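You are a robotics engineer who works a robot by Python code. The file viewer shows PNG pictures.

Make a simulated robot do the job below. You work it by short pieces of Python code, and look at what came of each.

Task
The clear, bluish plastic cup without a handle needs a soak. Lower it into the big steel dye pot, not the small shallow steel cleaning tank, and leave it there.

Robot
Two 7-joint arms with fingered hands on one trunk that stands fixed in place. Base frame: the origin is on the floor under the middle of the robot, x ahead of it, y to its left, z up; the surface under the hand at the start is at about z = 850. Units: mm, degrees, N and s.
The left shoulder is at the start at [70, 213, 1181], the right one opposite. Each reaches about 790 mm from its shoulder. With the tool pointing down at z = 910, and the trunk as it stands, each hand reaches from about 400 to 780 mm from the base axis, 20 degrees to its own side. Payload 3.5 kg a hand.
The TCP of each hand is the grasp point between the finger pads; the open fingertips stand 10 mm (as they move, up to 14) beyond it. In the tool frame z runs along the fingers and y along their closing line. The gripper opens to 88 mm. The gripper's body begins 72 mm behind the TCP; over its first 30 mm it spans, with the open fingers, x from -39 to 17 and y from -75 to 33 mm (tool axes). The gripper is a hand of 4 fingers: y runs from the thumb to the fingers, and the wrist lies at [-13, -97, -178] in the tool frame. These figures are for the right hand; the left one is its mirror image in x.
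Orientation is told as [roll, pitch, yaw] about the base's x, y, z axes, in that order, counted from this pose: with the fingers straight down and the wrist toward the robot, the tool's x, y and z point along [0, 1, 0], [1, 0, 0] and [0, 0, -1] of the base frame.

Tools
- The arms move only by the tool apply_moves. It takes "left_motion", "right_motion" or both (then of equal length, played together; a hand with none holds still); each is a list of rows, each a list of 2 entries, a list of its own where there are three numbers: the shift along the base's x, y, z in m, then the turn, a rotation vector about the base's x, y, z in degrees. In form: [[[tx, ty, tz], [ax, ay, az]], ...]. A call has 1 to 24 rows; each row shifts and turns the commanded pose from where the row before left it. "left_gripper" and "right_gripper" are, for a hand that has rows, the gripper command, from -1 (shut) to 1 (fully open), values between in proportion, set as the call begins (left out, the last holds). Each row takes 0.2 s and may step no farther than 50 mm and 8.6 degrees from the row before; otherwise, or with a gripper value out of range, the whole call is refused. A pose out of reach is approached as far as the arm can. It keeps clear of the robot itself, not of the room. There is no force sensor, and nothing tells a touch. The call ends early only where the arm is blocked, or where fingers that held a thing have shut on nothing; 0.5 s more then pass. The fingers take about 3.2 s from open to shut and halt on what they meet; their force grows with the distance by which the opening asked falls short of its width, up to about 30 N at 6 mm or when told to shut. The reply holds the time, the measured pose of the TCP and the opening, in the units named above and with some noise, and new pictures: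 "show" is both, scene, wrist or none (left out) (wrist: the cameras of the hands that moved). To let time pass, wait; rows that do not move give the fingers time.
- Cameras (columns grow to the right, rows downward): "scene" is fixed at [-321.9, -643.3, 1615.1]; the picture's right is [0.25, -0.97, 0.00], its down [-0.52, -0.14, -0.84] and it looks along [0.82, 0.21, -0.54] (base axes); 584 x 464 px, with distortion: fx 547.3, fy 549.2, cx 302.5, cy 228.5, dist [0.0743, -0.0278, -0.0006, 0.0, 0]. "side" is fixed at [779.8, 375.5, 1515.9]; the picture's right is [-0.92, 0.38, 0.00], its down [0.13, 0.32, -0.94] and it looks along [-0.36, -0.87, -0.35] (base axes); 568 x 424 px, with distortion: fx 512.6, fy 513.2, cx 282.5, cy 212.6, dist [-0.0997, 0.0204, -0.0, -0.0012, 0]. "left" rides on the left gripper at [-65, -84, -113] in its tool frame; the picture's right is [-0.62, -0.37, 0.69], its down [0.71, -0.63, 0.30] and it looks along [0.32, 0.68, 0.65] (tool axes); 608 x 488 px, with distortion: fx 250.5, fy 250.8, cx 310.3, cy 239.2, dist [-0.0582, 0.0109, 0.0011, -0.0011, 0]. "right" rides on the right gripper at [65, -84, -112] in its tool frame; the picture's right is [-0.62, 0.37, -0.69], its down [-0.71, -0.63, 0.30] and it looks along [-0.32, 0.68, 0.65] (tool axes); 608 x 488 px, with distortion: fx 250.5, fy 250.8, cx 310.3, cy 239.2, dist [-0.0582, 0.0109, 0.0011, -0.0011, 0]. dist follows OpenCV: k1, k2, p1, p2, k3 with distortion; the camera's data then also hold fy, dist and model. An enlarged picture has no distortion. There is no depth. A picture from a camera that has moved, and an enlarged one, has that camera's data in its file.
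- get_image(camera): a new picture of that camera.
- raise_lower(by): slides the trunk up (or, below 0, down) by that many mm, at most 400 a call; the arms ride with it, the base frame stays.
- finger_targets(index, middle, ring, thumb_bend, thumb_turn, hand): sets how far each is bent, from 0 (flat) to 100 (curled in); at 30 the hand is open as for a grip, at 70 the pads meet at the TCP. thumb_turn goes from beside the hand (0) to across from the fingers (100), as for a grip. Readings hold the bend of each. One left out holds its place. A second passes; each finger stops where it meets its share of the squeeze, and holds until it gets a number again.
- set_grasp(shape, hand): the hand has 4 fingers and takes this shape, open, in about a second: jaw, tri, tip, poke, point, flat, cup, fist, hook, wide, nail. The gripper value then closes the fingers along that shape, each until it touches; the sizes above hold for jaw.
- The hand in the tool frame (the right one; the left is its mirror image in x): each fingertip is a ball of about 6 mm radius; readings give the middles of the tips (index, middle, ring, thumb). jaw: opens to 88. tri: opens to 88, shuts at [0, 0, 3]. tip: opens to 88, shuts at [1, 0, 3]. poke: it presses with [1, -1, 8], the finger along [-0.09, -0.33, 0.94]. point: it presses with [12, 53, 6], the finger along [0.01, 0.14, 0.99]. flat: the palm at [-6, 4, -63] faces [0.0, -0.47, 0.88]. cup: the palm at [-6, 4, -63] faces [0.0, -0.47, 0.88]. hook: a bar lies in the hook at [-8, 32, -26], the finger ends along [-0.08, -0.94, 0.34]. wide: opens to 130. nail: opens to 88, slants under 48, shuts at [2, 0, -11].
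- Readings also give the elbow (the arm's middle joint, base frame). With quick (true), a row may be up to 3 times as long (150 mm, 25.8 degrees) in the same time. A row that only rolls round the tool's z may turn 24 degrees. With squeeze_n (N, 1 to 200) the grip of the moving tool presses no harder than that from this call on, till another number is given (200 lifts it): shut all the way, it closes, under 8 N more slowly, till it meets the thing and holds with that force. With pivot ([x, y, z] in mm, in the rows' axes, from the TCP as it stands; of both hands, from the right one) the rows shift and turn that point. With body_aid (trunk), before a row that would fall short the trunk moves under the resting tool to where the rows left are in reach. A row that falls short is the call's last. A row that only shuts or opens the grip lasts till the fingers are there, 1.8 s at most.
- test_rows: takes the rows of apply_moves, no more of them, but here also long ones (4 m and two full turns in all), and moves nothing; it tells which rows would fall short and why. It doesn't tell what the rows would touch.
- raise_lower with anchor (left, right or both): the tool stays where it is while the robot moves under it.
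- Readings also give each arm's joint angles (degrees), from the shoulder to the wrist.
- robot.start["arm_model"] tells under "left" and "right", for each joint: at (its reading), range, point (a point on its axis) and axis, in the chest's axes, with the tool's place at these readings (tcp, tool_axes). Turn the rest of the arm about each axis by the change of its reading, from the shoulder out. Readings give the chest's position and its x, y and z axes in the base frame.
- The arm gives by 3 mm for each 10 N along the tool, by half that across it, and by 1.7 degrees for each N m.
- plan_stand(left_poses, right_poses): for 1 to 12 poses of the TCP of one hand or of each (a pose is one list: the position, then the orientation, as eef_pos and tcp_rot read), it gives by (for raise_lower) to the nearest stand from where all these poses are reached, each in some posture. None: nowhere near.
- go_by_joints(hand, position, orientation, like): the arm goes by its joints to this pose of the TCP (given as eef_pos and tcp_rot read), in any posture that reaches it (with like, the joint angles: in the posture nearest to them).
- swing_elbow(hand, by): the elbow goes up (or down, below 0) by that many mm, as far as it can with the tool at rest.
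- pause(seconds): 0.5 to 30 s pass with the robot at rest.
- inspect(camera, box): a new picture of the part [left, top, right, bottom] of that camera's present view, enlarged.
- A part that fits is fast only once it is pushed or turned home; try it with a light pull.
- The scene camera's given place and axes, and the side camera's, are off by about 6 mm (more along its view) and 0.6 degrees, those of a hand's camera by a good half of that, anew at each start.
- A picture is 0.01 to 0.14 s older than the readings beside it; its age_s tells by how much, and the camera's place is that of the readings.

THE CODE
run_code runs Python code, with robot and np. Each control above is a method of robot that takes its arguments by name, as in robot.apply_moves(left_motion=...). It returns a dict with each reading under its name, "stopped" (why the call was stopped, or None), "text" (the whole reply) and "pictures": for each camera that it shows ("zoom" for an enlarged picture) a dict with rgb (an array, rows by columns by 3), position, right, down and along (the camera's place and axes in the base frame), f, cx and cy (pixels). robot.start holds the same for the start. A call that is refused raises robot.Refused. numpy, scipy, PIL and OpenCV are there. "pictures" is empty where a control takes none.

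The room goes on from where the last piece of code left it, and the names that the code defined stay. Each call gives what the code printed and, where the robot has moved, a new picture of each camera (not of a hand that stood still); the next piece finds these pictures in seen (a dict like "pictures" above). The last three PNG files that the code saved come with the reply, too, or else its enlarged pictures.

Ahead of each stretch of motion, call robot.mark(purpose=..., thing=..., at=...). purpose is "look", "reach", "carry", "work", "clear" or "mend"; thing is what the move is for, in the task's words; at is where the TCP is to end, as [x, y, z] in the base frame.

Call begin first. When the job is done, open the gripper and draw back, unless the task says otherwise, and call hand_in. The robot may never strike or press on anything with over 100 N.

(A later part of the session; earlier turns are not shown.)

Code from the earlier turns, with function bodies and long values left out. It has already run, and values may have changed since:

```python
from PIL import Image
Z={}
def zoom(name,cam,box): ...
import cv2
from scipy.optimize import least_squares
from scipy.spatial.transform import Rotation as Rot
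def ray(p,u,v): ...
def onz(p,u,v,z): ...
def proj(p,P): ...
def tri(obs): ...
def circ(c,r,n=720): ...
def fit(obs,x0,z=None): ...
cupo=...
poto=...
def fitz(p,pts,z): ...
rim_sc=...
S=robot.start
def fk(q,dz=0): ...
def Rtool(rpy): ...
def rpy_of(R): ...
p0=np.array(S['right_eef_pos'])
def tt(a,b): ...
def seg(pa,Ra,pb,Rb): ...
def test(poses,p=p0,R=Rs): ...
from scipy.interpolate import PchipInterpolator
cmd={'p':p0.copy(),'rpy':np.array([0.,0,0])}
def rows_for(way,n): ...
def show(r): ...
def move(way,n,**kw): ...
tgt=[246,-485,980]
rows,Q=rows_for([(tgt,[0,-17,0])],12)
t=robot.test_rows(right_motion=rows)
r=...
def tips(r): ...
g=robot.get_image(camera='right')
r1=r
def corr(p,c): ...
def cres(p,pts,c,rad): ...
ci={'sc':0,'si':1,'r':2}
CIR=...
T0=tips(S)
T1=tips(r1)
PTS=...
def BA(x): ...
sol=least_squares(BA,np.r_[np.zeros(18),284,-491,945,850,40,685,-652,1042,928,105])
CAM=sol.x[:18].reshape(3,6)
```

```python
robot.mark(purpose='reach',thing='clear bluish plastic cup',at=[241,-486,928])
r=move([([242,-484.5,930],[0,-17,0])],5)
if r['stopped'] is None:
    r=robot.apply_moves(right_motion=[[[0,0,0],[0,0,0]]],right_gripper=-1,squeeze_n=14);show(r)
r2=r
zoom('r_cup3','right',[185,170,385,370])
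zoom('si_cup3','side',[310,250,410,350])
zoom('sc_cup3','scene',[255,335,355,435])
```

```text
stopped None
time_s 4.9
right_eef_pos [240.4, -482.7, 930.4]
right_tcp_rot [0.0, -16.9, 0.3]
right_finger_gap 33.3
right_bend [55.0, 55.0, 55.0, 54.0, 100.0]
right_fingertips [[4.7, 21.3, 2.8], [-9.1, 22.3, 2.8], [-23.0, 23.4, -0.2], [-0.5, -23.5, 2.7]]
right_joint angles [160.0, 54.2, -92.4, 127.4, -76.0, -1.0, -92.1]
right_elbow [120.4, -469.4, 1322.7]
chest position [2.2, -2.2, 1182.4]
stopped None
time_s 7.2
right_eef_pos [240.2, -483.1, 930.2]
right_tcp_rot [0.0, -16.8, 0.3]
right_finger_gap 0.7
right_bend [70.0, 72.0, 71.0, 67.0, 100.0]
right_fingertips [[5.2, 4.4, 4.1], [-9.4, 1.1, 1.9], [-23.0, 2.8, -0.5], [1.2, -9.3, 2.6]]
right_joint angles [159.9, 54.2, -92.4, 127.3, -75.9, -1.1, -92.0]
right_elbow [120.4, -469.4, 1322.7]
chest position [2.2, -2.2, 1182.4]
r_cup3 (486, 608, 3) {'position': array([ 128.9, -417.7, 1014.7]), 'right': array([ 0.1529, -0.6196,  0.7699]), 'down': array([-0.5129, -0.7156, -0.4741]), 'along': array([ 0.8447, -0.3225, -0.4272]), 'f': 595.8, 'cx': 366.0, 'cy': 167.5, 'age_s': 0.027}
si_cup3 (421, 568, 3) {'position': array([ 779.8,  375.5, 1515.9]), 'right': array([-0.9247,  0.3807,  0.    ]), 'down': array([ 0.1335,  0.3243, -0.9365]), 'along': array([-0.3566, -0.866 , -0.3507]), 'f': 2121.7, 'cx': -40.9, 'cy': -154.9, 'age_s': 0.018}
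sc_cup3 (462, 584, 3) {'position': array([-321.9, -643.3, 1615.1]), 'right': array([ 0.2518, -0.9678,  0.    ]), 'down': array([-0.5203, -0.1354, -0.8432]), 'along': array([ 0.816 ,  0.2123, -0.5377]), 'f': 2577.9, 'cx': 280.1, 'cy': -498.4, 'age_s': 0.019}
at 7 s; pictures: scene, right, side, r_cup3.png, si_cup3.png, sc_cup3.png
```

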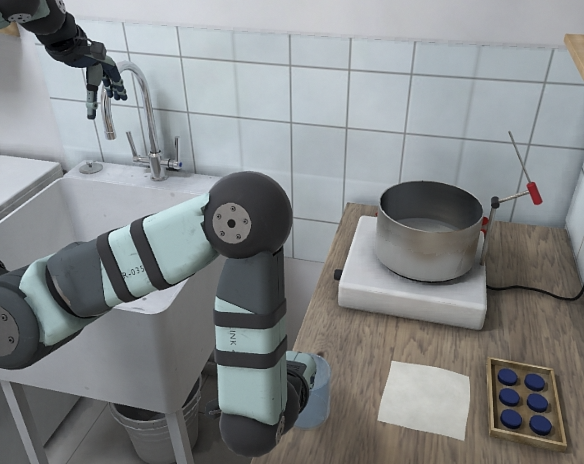

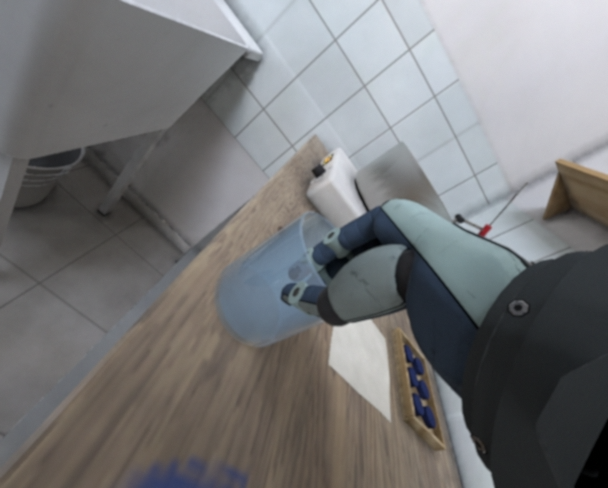

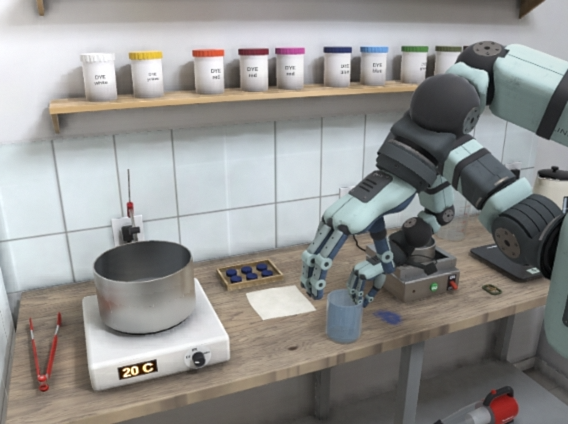

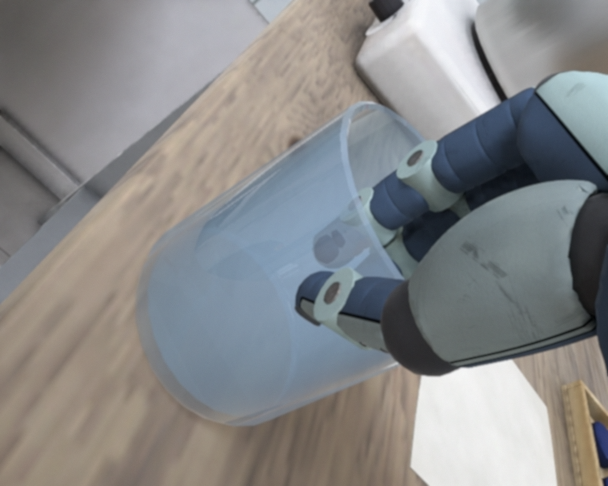

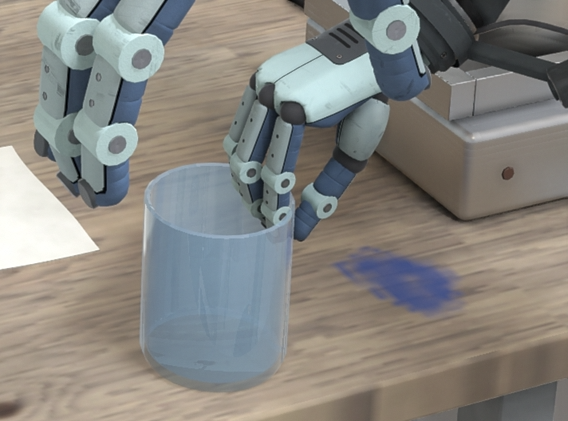

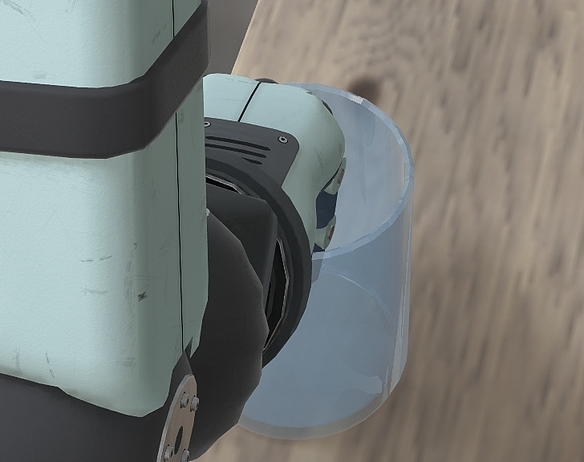

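```python
robot.mark(purpose='carry',thing='clear bluish plastic cup',at=[645,-624,1012])
r=move([([243,-484.5,955],[0,-17,0]),([262,-490,1000],[0,-17,-2])],6)
r3=r
zoom('r_cup4','right',[185,170,385,370])
zoom('si_cup4','side',[295,230,405,350])
zoom('sc_cup4','scene',[250,290,370,410])
```

```text
stopped None
time_s 8.9
right_eef_pos [260.0, -490.2, 1000.4]
right_tcp_rot [0.1, -17.1, -1.9]
right_finger_gap 1.4
right_bend [70.0, 72.0, 71.0, 68.0, 100.0]
right_fingertips [[2.6, 5.4, 2.7], [-8.2, 2.4, 1.9], [-23.2, 4.6, -0.3], [0.2, -8.0, 2.1]]
right_joint angles [159.9, 39.2, -94.5, 131.1, -77.7, -3.9, -80.3]
right_elbow [138.8, -422.0, 1380.5]
chest position [2.5, -2.0, 1182.3]
r_cup4 (486, 608, 3) {'position': array([ 149.6, -419.6, 1084.2]), 'right': array([ 0.1273, -0.626 ,  0.7694]), 'down': array([-0.5362, -0.696 , -0.4776]), 'along': array([ 0.8345, -0.3517, -0.4243]), 'f': 595.8, 'cx': 366.0, 'cy': 167.5, 'age_s': 0.023}
si_cup4 (421, 568, 3) {'position': array([ 779.8,  375.5, 1515.9]), 'right': array([-0.9247,  0.3807,  0.    ]), 'down': array([ 0.1335,  0.3243, -0.9365]), 'along': array([-0.3566, -0.866 , -0.3507]), 'f': 1774.2, 'cx': 47.3, 'cy': -60.3, 'age_s': 0.015}
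sc_cup4 (462, 584, 3) {'position': array([-321.9, -643.3, 1615.1]), 'right': array([ 0.2518, -0.9678,  0.    ]), 'down': array([-0.5203, -0.1354, -0.8432]), 'along': array([ 0.816 ,  0.2123, -0.5377]), 'f': 2137.0, 'cx': 262.8, 'cy': -239.2, 'age_s': 0.016}
at 9 s; pictures: scene, right, side, r_cup4.png, si_cup4.png, sc_cup4.png
```

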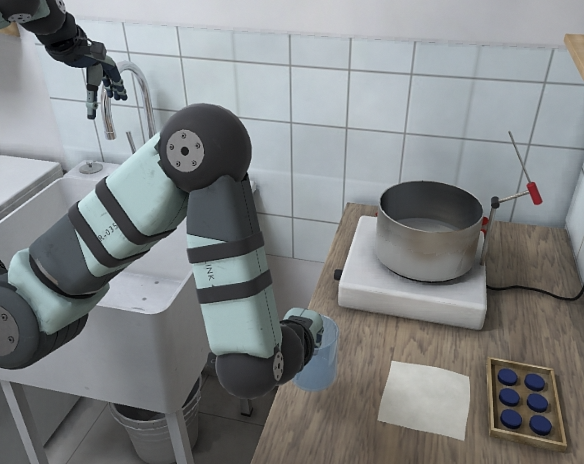

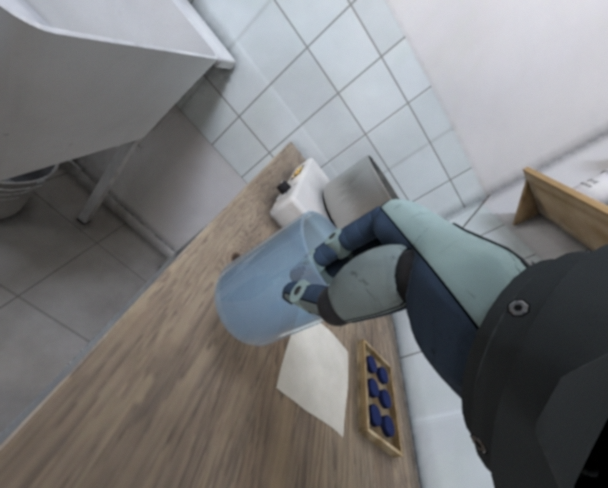

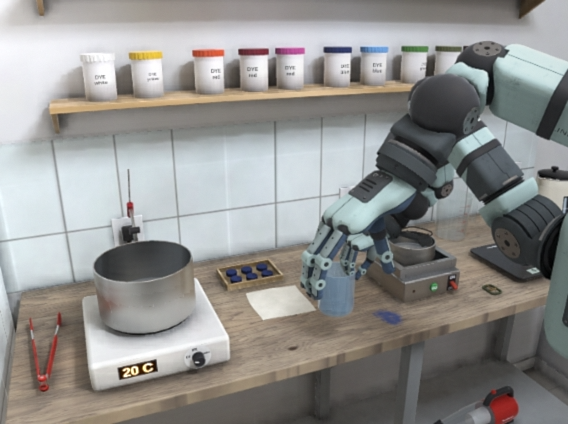

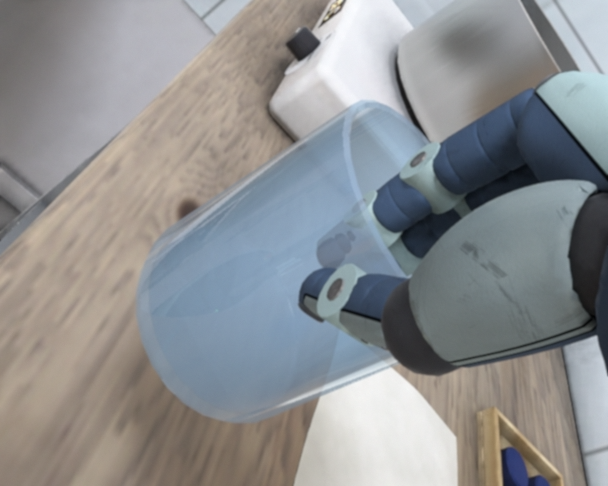

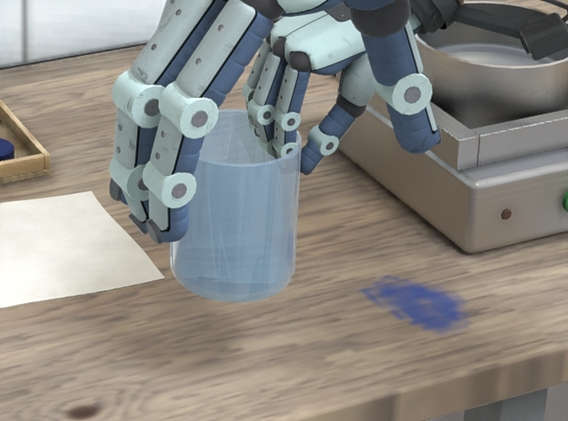

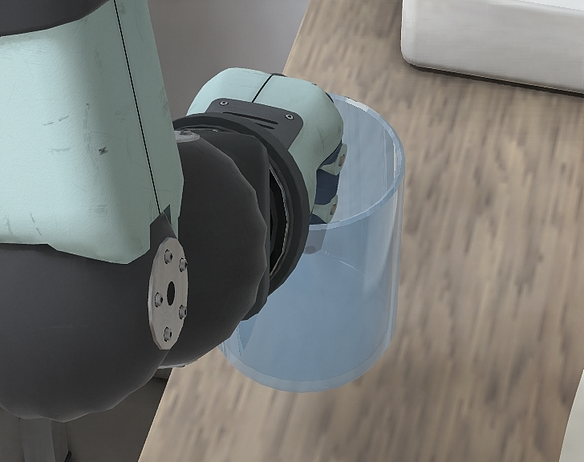

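```python
way=[([355,-517,1105],[0,-17,-12]),([495,-566,1154],[0,-17,-25]),([651,-621,1150],[0,-17,-37])]
rows,Q=rows_for(way,16)
t=robot.test_rows(right_motion=rows);print(t['text'])
if 'every row is in reach' in t['text']:
    robot.mark(purpose='carry',thing='clear bluish plastic cup',at=[651,-621,1011])
    r=move(way,16);r4=r
    zoom('r_cup5','right',[120,190,380,430])
    zoom('si_cup5','side',[75,150,235,345])
    zoom('sc_cup5','scene',[355,110,525,295])
```

```text
every row is in reach
right fingertips at the last pose, as now bent (base frame): [[655.0, -622.0, 1149.0], [646.0, -629.0, 1149.0], [638.0, -641.0, 1152.0], [643.0, -616.0, 1146.0]]
stopped None
time_s 13.2
right_eef_pos [648.7, -620.0, 1150.0]
right_tcp_rot [0.1, -17.1, -36.8]
right_finger_gap 0.1
right_bend [70.0, 72.0, 70.0, 68.0, 100.0]
right_fingertips [[4.9, 3.5, 4.6], [-9.0, 0.8, 2.1], [-22.7, 4.7, 0.9], [-0.3, -8.4, 2.5]]
right_joint angles [121.7, 23.8, -51.6, 38.0, -28.4, -21.2, 33.6]
right_elbow [302.9, -354.1, 1305.3]
chest position [4.6, -3.4, 1180.8]
r_cup5 (486, 608, 3) {'position': array([ 597.6, -500.4, 1233.1]), 'right': array([-0.2522, -0.587 ,  0.7693]), 'down': array([-0.8374, -0.2661, -0.4776]), 'along': array([ 0.485 , -0.7646, -0.4244]), 'f': 483.8, 'cx': 427.7, 'cy': 98.3, 'age_s': 0.03}
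si_cup5 (421, 568, 3) {'position': array([ 779.8,  375.5, 1515.9]), 'right': array([-0.9247,  0.3807,  0.    ]), 'down': array([ 0.1335,  0.3243, -0.9365]), 'along': array([-0.3566, -0.866 , -0.3507]), 'f': 1086.1, 'cx': 558.8, 'cy': 134.6, 'age_s': 0.022}
sc_cup5 (462, 584, 3) {'position': array([-321.9, -643.3, 1615.1]), 'right': array([ 0.2518, -0.9678,  0.    ]), 'down': array([-0.5203, -0.1354, -0.8432]), 'along': array([ 0.816 ,  0.2123, -0.5377]), 'f': 1376.3, 'cx': -50.4, 'cy': 295.7, 'age_s': 0.023}
at 13 s; pictures: scene, right, side, r_cup5.png, si_cup5.png, sc_cup5.png
```

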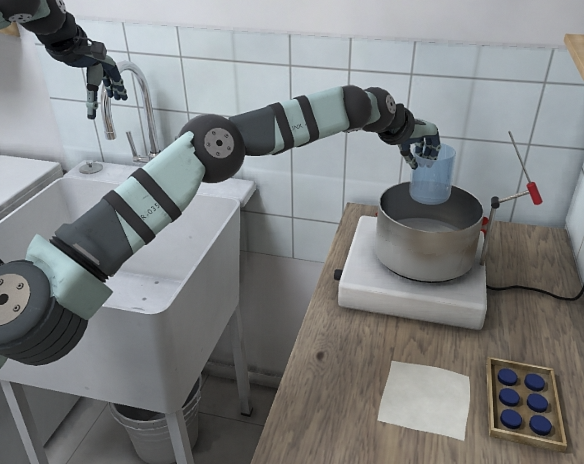

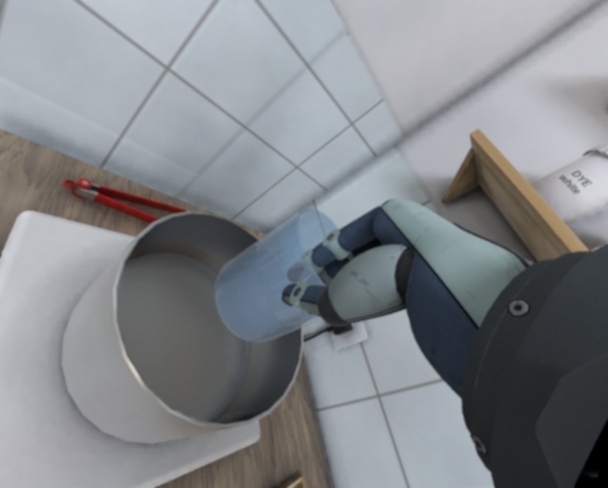

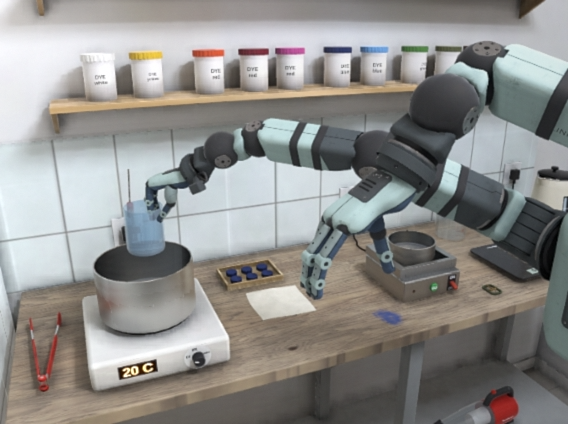

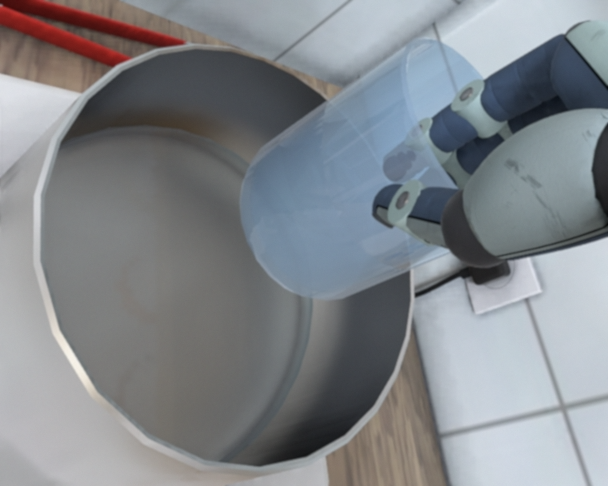

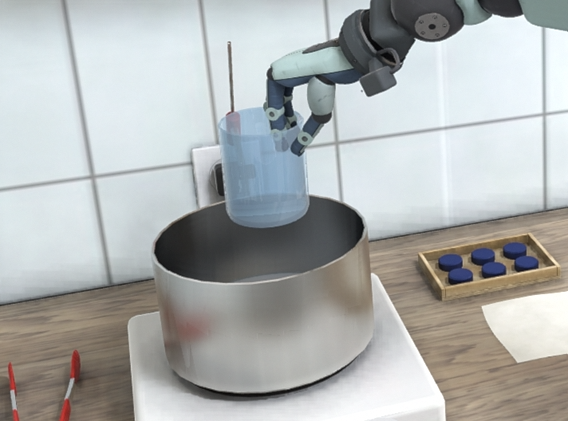

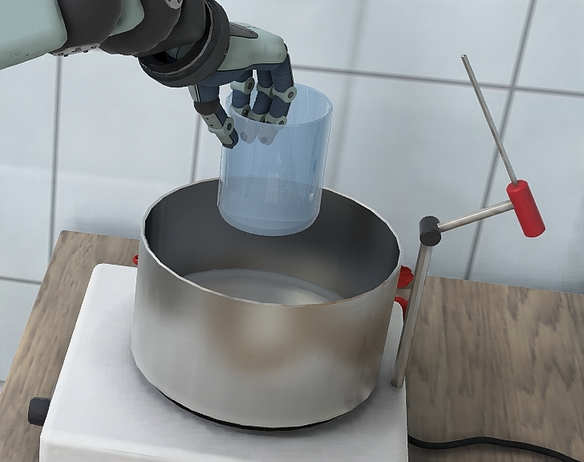

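```python
zoom('r_pot5','right',[50,200,320,455])
zoom('si_cup6','side',[110,180,200,265])
zoom('sc_cup6','scene',[390,130,475,215])
pr=corr(Z['r_cup5'],CAM[2])
rimr=[(33,195),(52,135),(85,90),(130,58),(190,44),(250,55),(310,87),(415,300),(403,360),(380,410),(330,452),(265,474),(200,468),(145,444),(95,398),(55,335),(36,265)]
for z in (1038,1043,1048): print(z,fitz(pr,rimr,z))
wl=[(65,140),(110,128),(160,127),(210,141),(245,161),(311,310),(303,360),(280,405),(250,445)]
for z in (930,940,950,960): print('water',z,fitz(pr,wl,z))
```

```text
r_pot5 (486, 608, 3) {'position': array([ 597.6, -500.4, 1233.1]), 'right': array([-0.2522, -0.587 ,  0.7693]), 'down': array([-0.8374, -0.2661, -0.4776]), 'along': array([ 0.485 , -0.7646, -0.4244]), 'f': 446.8, 'cx': 543.7, 'cy': 74.2, 'age_s': 0.03}
si_cup6 (421, 568, 3) {'position': array([ 779.8,  375.5, 1515.9]), 'right': array([-0.9247,  0.3807,  0.    ]), 'down': array([ 0.1335,  0.3243, -0.9365]), 'along': array([-0.3566, -0.866 , -0.3507]), 'f': 2515.8, 'cx': 914.9, 'cy': 161.4, 'age_s': 0.022}
sc_cup6 (462, 584, 3) {'position': array([-321.9, -643.3, 1615.1]), 'right': array([ 0.2518, -0.9678,  0.    ]), 'down': array([-0.5203, -0.1354, -0.8432]), 'along': array([ 0.816 ,  0.2123, -0.5377]), 'f': 2998.8, 'cx': -416.0, 'cy': 535.1, 'age_s': 0.023}
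1038 (array([ 681.2, -659.2,  106.8]), np.float64(0.86))
1043 (array([ 678.9, -655. ,  104.1]), np.float64(0.84))
1048 (array([ 676.7, -650.8,  101.4]), np.float64(0.82))
water 930 (array([ 685.1, -665.1,  108.3]), np.float64(0.41))
water 940 (array([ 682.1, -659.5,  104.8]), np.float64(0.4))
water 950 (array([ 679. , -653.8,  101.2]), np.float64(0.38))
water 960 (array([ 675.9, -648.2,   97.7]), np.float64(0.37))
at 13 s; pictures: r_pot5.png, si_cup6.png, sc_cup6.png
```

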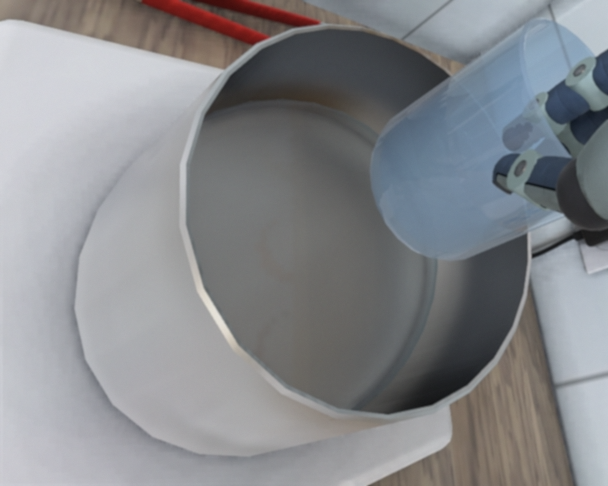

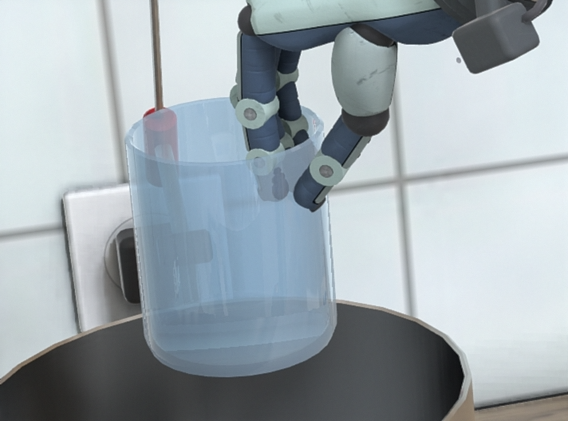

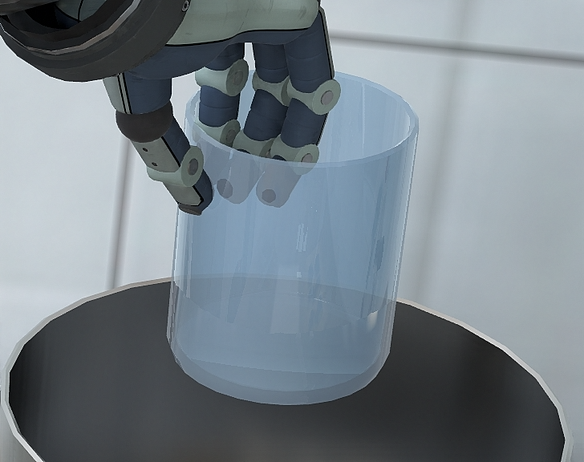

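```python
def C(n): return corr(Z[n],CAM[ci[n.split('_')[0]]])
def fitc(obs,x0):
    f=lambda x:np.concatenate([cres(C(n),pts,x[:3],x[3])*np.linalg.norm(C(n)['position']-x[:3])/Z[n]['f'] for n,pts in obs])
    s=least_squares(f,x0);return s.x.round(1),np.abs(s.fun).mean().round(2)
print('cup bottom',fitc([('si_cup6',[(147,340),(165,364),(225,377),(290,368),(325,348),(337,320)]),('sc_cup6',[(168,340),(190,375),(240,399),(290,405),(345,396),(385,362)]),('r_cup5',[(239,205),(247,170),(248,245),(280,284),(322,299)])],[672,-650,1072,40]))
print('cup top',fitc([('si_cup6',[(125,137),(145,116),(200,99),(326,120),(160,163),(215,168)]),('sc_cup6',[(185,108),(345,73),(395,94),(420,125),(390,156),(335,167),(260,160),(210,139)])],[672,-650,1165,40]))
pb=[(92,215),(76,300),(86,358),(115,405),(160,438),(245,456)]
for z in (922,926,930): print('pot base',z,fitz(C('r_pot5'),pb,z))
for z in (930,935,940,945,950):
    print(z,[np.linalg.norm(onz(C(n),u,v,z)[:2]-[679,-655.4]).round(1) for n,u,v in (('sc_in',270,222),('sc_in',265,242),('sc_in',200,238),('sc_in',380,268),('r_pot5',436,285),('r_pot5',425,285),('r_pot5',400,355))])
r_=robot.inspect(camera='right',box=[180,320,290,430]);Z['r_fl']=r_['pictures']['zoom']
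im=Z['r_fl']['rgb'].astype(float);Image.fromarray(np.clip((im-50)*3,0,255).astype(np.uint8)).save('fl.png')
r_=robot.inspect(camera='scene',box=[390,205,465,245]);Z['sc_fl']=r_['pictures']['zoom']
im=Z['sc_fl']['rgb'].astype(float);Image.fromarray(np.clip((im-50)*2.2,0,255).astype(np.uint8)).save('fl2.png')
```

```text
cup bottom (array([ 670.2, -650.4, 1071.3,   39.1]), np.float64(0.8))
cup top (array([ 668.6, -648.1, 1165.9,   40.5]), np.float64(0.72))
pot base 922 (array([ 684.4, -661.7,  110. ]), np.float64(0.22))
pot base 926 (array([ 683.2, -659.6,  108.6]), np.float64(0.22))
pot base 930 (array([ 682. , -657.4,  107.2]), np.float64(0.22))
930 [np.float64(132.9), np.float64(115.1), np.float64(116.3), np.float64(115.0), np.float64(117.1), np.float64(106.0), np.float64(103.5)]
935 [np.float64(124.6), np.float64(107.0), np.float64(108.6), np.float64(107.5), np.float64(113.0), np.float64(102.1), np.float64(101.0)]
940 [np.float64(116.4), np.float64(98.8), np.float64(100.8), np.float64(100.0), np.float64(109.0), np.float64(98.3), np.float64(98.5)]
945 [np.float64(108.1), np.float64(90.7), np.float64(93.2), np.float64(92.7), np.float64(105.0), np.float64(94.5), np.float64(96.2)]
950 [np.float64(99.8), np.float64(82.6), np.float64(85.6), np.float64(85.5), np.float64(101.0), np.float64(90.8), np.float64(94.0)]
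at 13 s; pictures: fl.png, fl2.png
```

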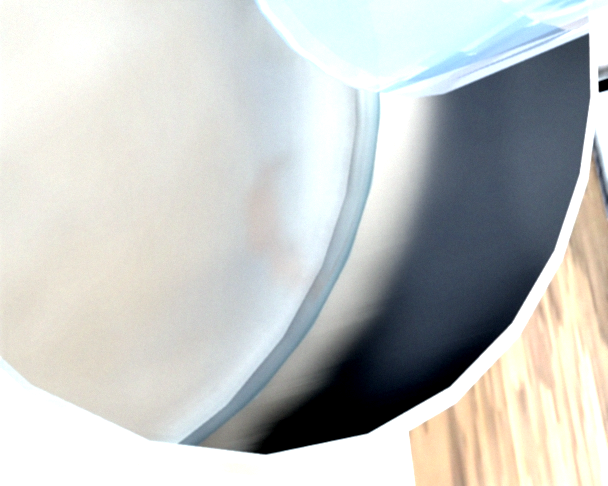

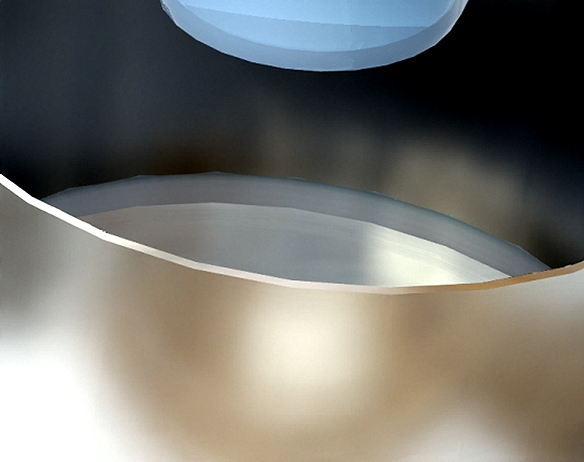

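```python
zoom('r_a','right',[185,170,385,370])
way=[([654,-623,1016],[0,-17,-37])]
rows,Q=rows_for(way,13)
t=robot.test_rows(right_motion=rows);print(t['text'])
if 'every row is in reach' in t['text']:
    robot.mark(purpose='carry',thing='clear bluish plastic cup',at=[654,-623,1016])
    r=move(way,13);r5=r
    zoom('r_b','right',[185,170,385,370])
    zoom('si_7','side',[85,200,215,340])
    zoom('sc_7','scene',[370,160,495,290])
```

```text
r_a (486, 608, 3) {'position': array([ 597.6, -500.4, 1233.1]), 'right': array([-0.2522, -0.587 ,  0.7693]), 'down': array([-0.8374, -0.2661, -0.4776]), 'along': array([ 0.485 , -0.7646, -0.4244]), 'f': 595.8, 'cx': 366.0, 'cy': 167.5, 'age_s': 0.03}
every row is in reach
right fingertips at the last pose, as now bent (base frame): [[659.0, -622.0, 1014.0], [648.0, -631.0, 1015.0], [642.0, -644.0, 1017.0], [646.0, -618.0, 1012.0]]
stopped None
time_s 16.8
right_eef_pos [651.3, -623.3, 1017.9]
right_tcp_rot [0.1, -17.1, -36.8]
right_finger_gap 0.8
right_bend [71.0, 72.0, 70.0, 68.0, 100.0]
right_fingertips [[5.8, 4.3, 2.8], [-8.6, 0.6, 2.4], [-22.9, 3.9, 1.3], [-0.3, -8.4, 2.5]]
right_joint angles [109.1, 23.2, -46.7, 45.3, -21.5, -5.6, 33.1]
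right_elbow [325.6, -348.1, 1248.2]
chest position [4.7, -3.1, 1180.8]
r_b (486, 608, 3) {'position': array([ 600.3, -503.8, 1100.5]), 'right': array([-0.2525, -0.5859,  0.7701]), 'down': array([-0.8387, -0.2644, -0.4761]), 'along': array([ 0.4825, -0.7661, -0.4246]), 'f': 595.8, 'cx': 366.0, 'cy': 167.5, 'age_s': 0.039}
si_7 (421, 568, 3) {'position': array([ 779.8,  375.5, 1515.9]), 'right': array([-0.9247,  0.3807,  0.    ]), 'down': array([ 0.1335,  0.3243, -0.9365]), 'along': array([-0.3566, -0.866 , -0.3507]), 'f': 1514.6, 'cx': 681.2, 'cy': 37.5, 'age_s': 0.031}
sc_7 (462, 584, 3) {'position': array([-321.9, -643.3, 1615.1]), 'right': array([ 0.2518, -0.9678,  0.    ]), 'down': array([-0.5203, -0.1354, -0.8432]), 'along': array([ 0.816 ,  0.2123, -0.5377]), 'f': 1955.5, 'cx': -169.4, 'cy': 243.2, 'age_s': 0.032}
at 17 s; pictures: scene, right, side, r_b.png, si_7.png, sc_7.png
```

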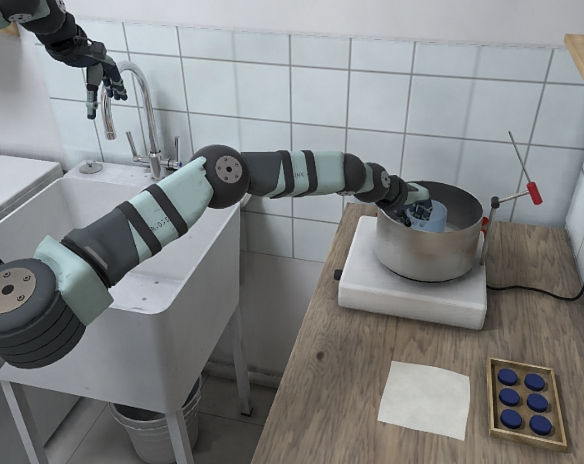

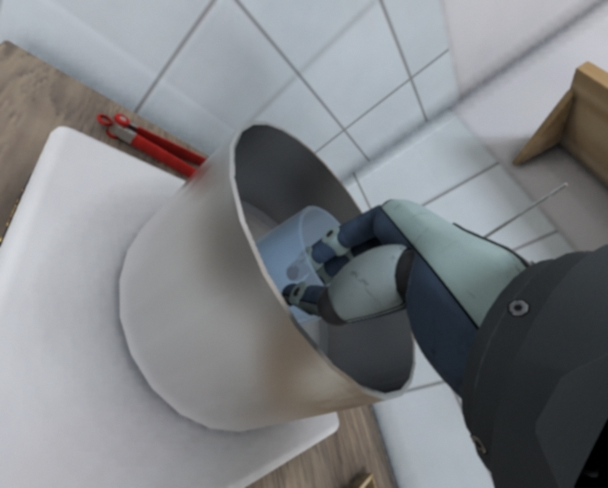

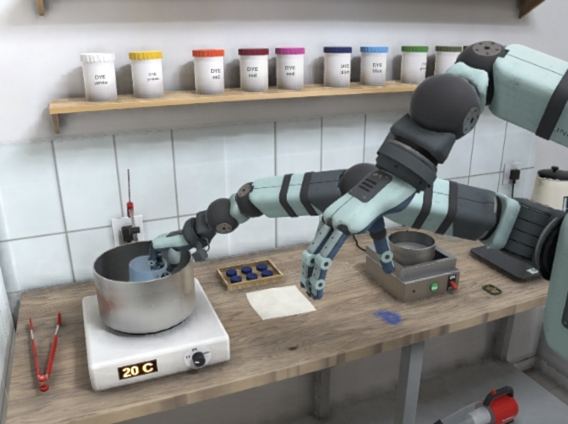

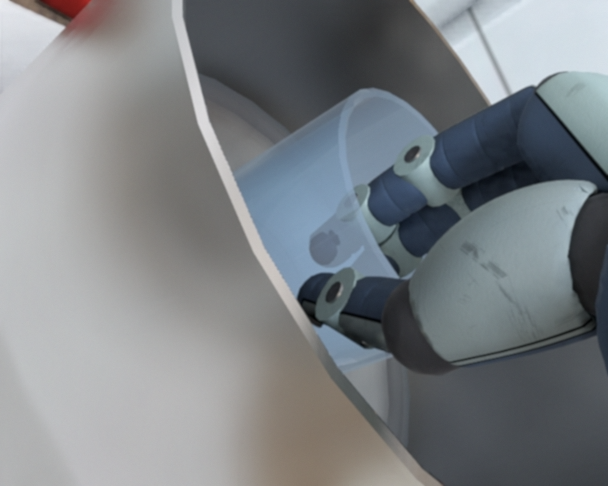

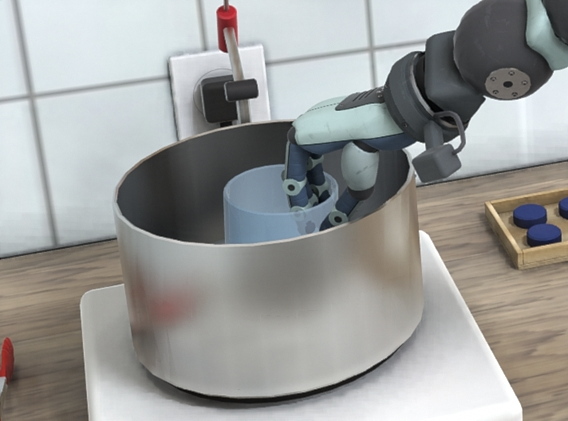

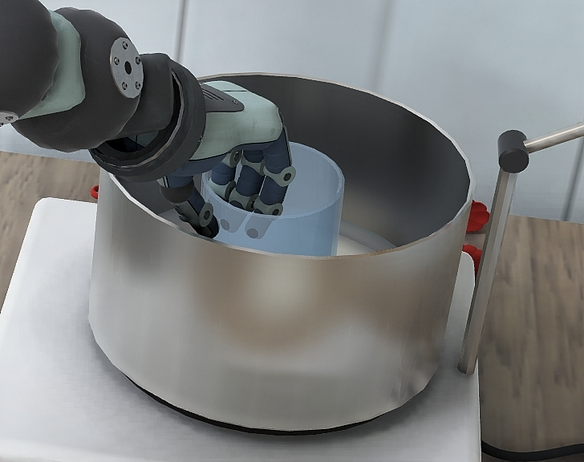

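```python
a=Z['r_a']['rgb'][60:380,200:500];b=Z['r_b']['rgb'][60:380,200:500]
Image.fromarray(np.hstack([a,b])).resize((1200,640),Image.LANCZOS).save('cmp.png')
print('cup top',fitc([('si_7',[(223,192),(240,174),(275,165),(338,186),(240,209),(275,213)]),('sc_7',[(203,178),(295,143),(330,158),(344,183),(328,208),(290,217),(230,206)]),('r_b',[(338,135),(347,103),(368,88),(400,97),(430,125),(350,195),(375,250)])],[672,-650,1033,40]))
```

```text
cup top (array([ 669.5, -650.2, 1035.7,   41.1]), np.float64(1.07))
at 17 s; pictures: cmp.png
```

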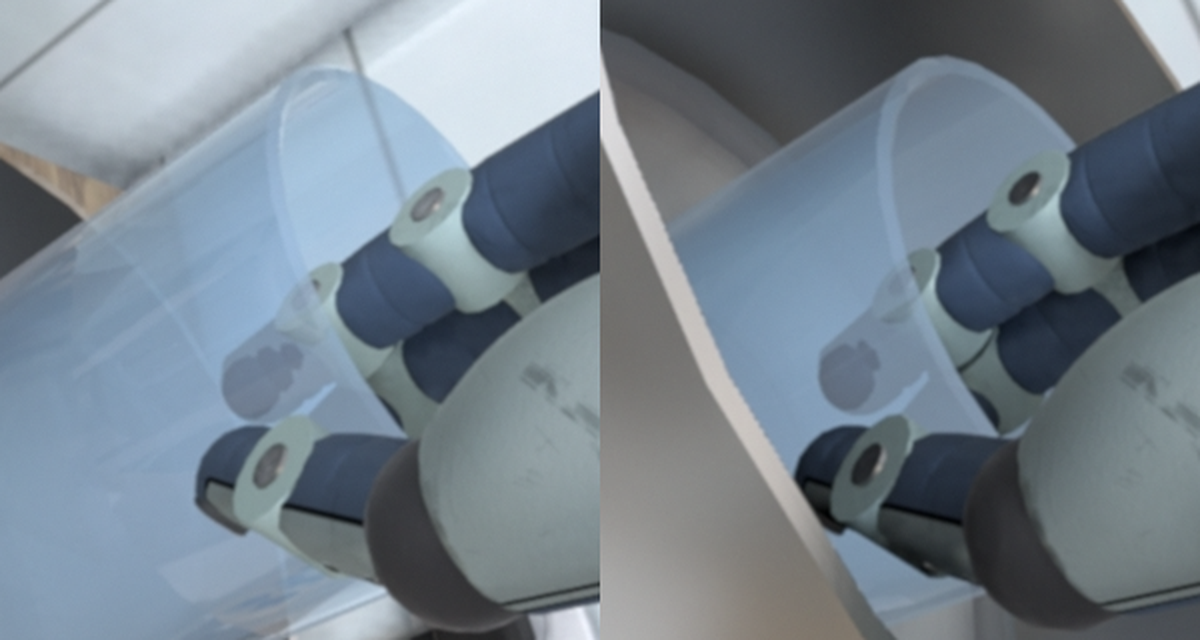

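```python
robot.mark(purpose='clear',thing='clear bluish plastic cup',at=[520,-540,1160])
r=robot.apply_moves(right_motion=[[[0,0,0],[0,0,0]]],right_gripper=-0.52);show(r)
if r['stopped'] is None and r['right_finger_gap']>15:
    r=move([([653,-622.5,1060],[0,-17,-37]),([640,-614,1095],[0,-17,-36])],6)
    if r['stopped'] is None:
        r=move([([520,-540,1160],[0,-14,-28])],9,right_gripper=1)
zoom('si_8','side',[70,165,245,400])
zoom('sc_8','scene',[350,120,560,300])
zoom('r_8','right',[100,170,400,430])
```

```text
stopped None
time_s 18.4
right_eef_pos [651.6, -623.3, 1017.4]
right_tcp_rot [0.1, -17.2, -36.8]
right_finger_gap 22.7
right_bend [61.0, 61.0, 60.0, 60.0, 100.0]
right_fingertips [[5.4, 16.6, 2.8], [-9.7, 16.4, 2.7], [-23.5, 17.0, 0.1], [-0.2, -17.2, 2.2]]
right_joint angles [108.9, 23.3, -46.6, 45.1, -21.4, -5.6, 33.1]
right_elbow [324.2, -347.0, 1247.4]
chest position [4.5, -3.0, 1180.8]
stopped None
time_s 20.1
right_eef_pos [637.7, -612.7, 1095.4]
right_tcp_rot [0.1, -17.3, -36.3]
right_finger_gap 22.8
right_bend [61.0, 61.0, 60.0, 60.0, 100.0]
right_fingertips [[5.4, 16.6, 2.8], [-9.7, 16.4, 2.7], [-23.5, 17.0, 0.1], [-0.2, -17.2, 2.2]]
right_joint angles [119.6, 18.8, -54.2, 52.1, -27.8, -8.4, 33.0]
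right_elbow [315.0, -332.0, 1299.4]
chest position [4.4, -3.0, 1180.6]
stopped None
time_s 22.3
right_eef_pos [517.3, -539.7, 1162.2]
right_tcp_rot [0.0, -13.9, -28.2]
right_finger_gap 87.8
right_bend [30.0, 30.0, 30.0, 33.0, 97.0]
right_fingertips [[5.0, 49.3, 2.1], [-8.9, 50.4, 3.3], [-23.4, 50.0, -0.1], [-0.2, -49.8, 0.9]]
right_joint angles [142.2, 2.5, -66.2, 92.8, -44.2, -1.4, 12.6]
right_elbow [257.3, -250.6, 1405.2]
chest position [4.5, -1.8, 1180.7]
si_8 (421, 568, 3) {'position': array([ 779.8,  375.5, 1515.9]), 'right': array([-0.9247,  0.3807,  0.    ]), 'down': array([ 0.1335,  0.3243, -0.9365]), 'along': array([-0.3566, -0.866 , -0.3507]), 'f': 895.6, 'cx': 507.7, 'cy': 84.4, 'age_s': 0.045}
sc_8 (462, 584, 3) {'position': array([-321.9, -643.3, 1615.1]), 'right': array([ 0.2518, -0.9678,  0.    ]), 'down': array([-0.5203, -0.1354, -0.8432]), 'along': array([ 0.816 ,  0.2123, -0.5377]), 'f': 1414.2, 'cx': -97.0, 'cy': 278.2, 'age_s': 0.046}
r_8 (486, 608, 3) {'position': array([ 453.1, -430.6, 1252.1]), 'right': array([-0.1239, -0.6361,  0.7615]), 'down': array([-0.812 , -0.3761, -0.4463]), 'along': array([ 0.5703, -0.6736, -0.47  ]), 'f': 444.6, 'cx': 418.7, 'cy': 128.1, 'age_s': 0.021}
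at 22 s; pictures: scene, right, side, si_8.png, sc_8.png, r_8.png
```

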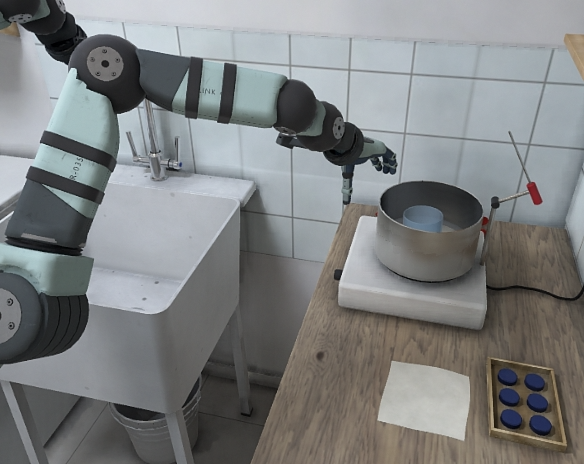

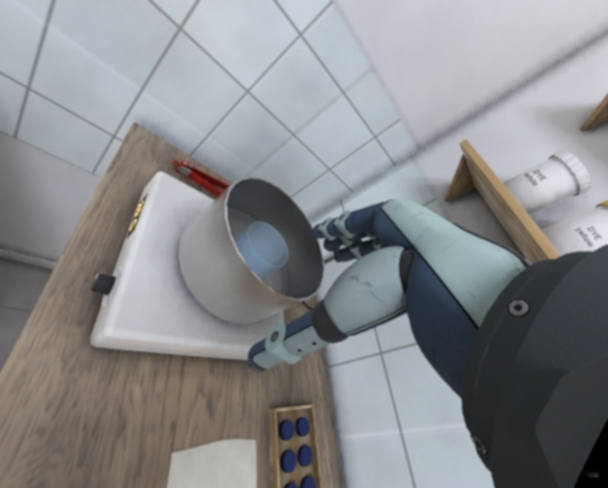

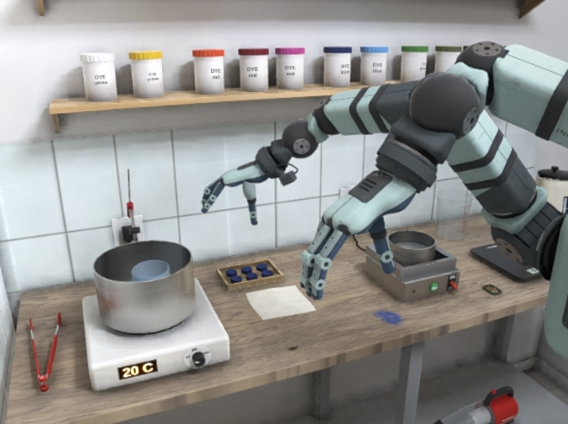

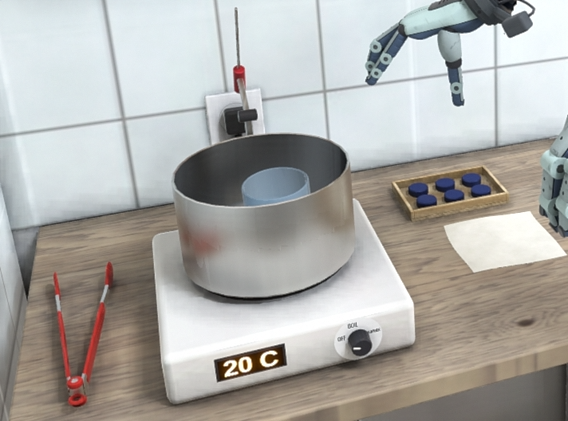

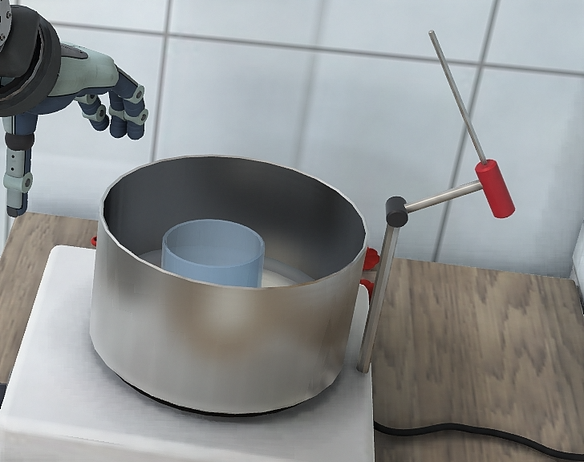

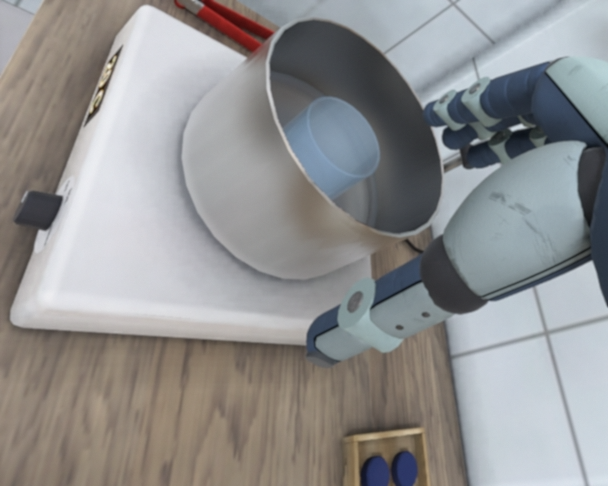

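```python
print('cup top',fitc([('si_8',[(242,187),(255,173),(283,167),(310,179),(298,193),(268,200)]),('sc_8',[(163,240),(180,224),(212,219),(248,228),(264,246),(245,263),(212,265),(180,257)]),('r_8',[(307,118),(327,97),(360,111),(380,153),(360,177),(325,159)])],[672,-650,1033,40]))
robot.pause(seconds=1.5)
zoom('sc_9','scene',[350,120,560,300])
d=np.abs(cv2.GaussianBlur(Z['sc_9']['rgb'],(5,5),0).astype(int)-cv2.GaussianBlur(Z['sc_8']['rgb'],(5,5),0).astype(int))[205:295,145:285];print(d.mean(),d.max())
```

```text
cup top (array([ 666.6, -643.6, 1026.1,   39.2]), np.float64(1.47))
sc_9 (462, 584, 3) {'position': array([-321.9, -643.3, 1615.1]), 'right': array([ 0.2518, -0.9678,  0.    ]), 'down': array([-0.5203, -0.1354, -0.8432]), 'along': array([ 0.816 ,  0.2123, -0.5377]), 'f': 1414.2, 'cx': -97.0, 'cy': 278.2, 'age_s': 0.043}
0.35325396825396826 2
at 24 s; pictures: scene, side, sc_9.png
```

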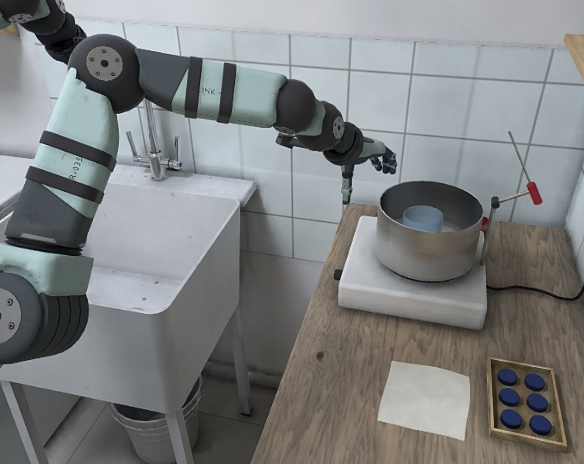

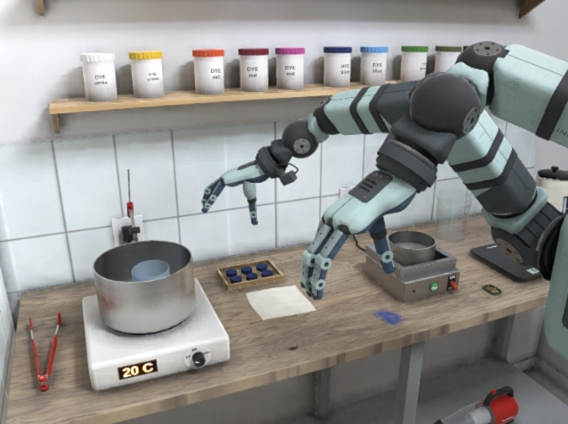

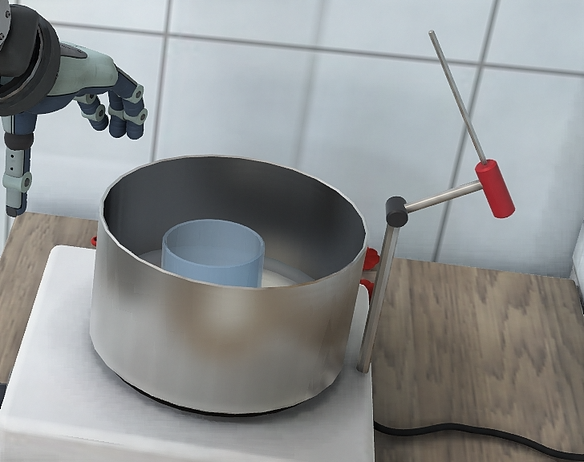

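Request:
hand_in()

```text
Handed in.
```

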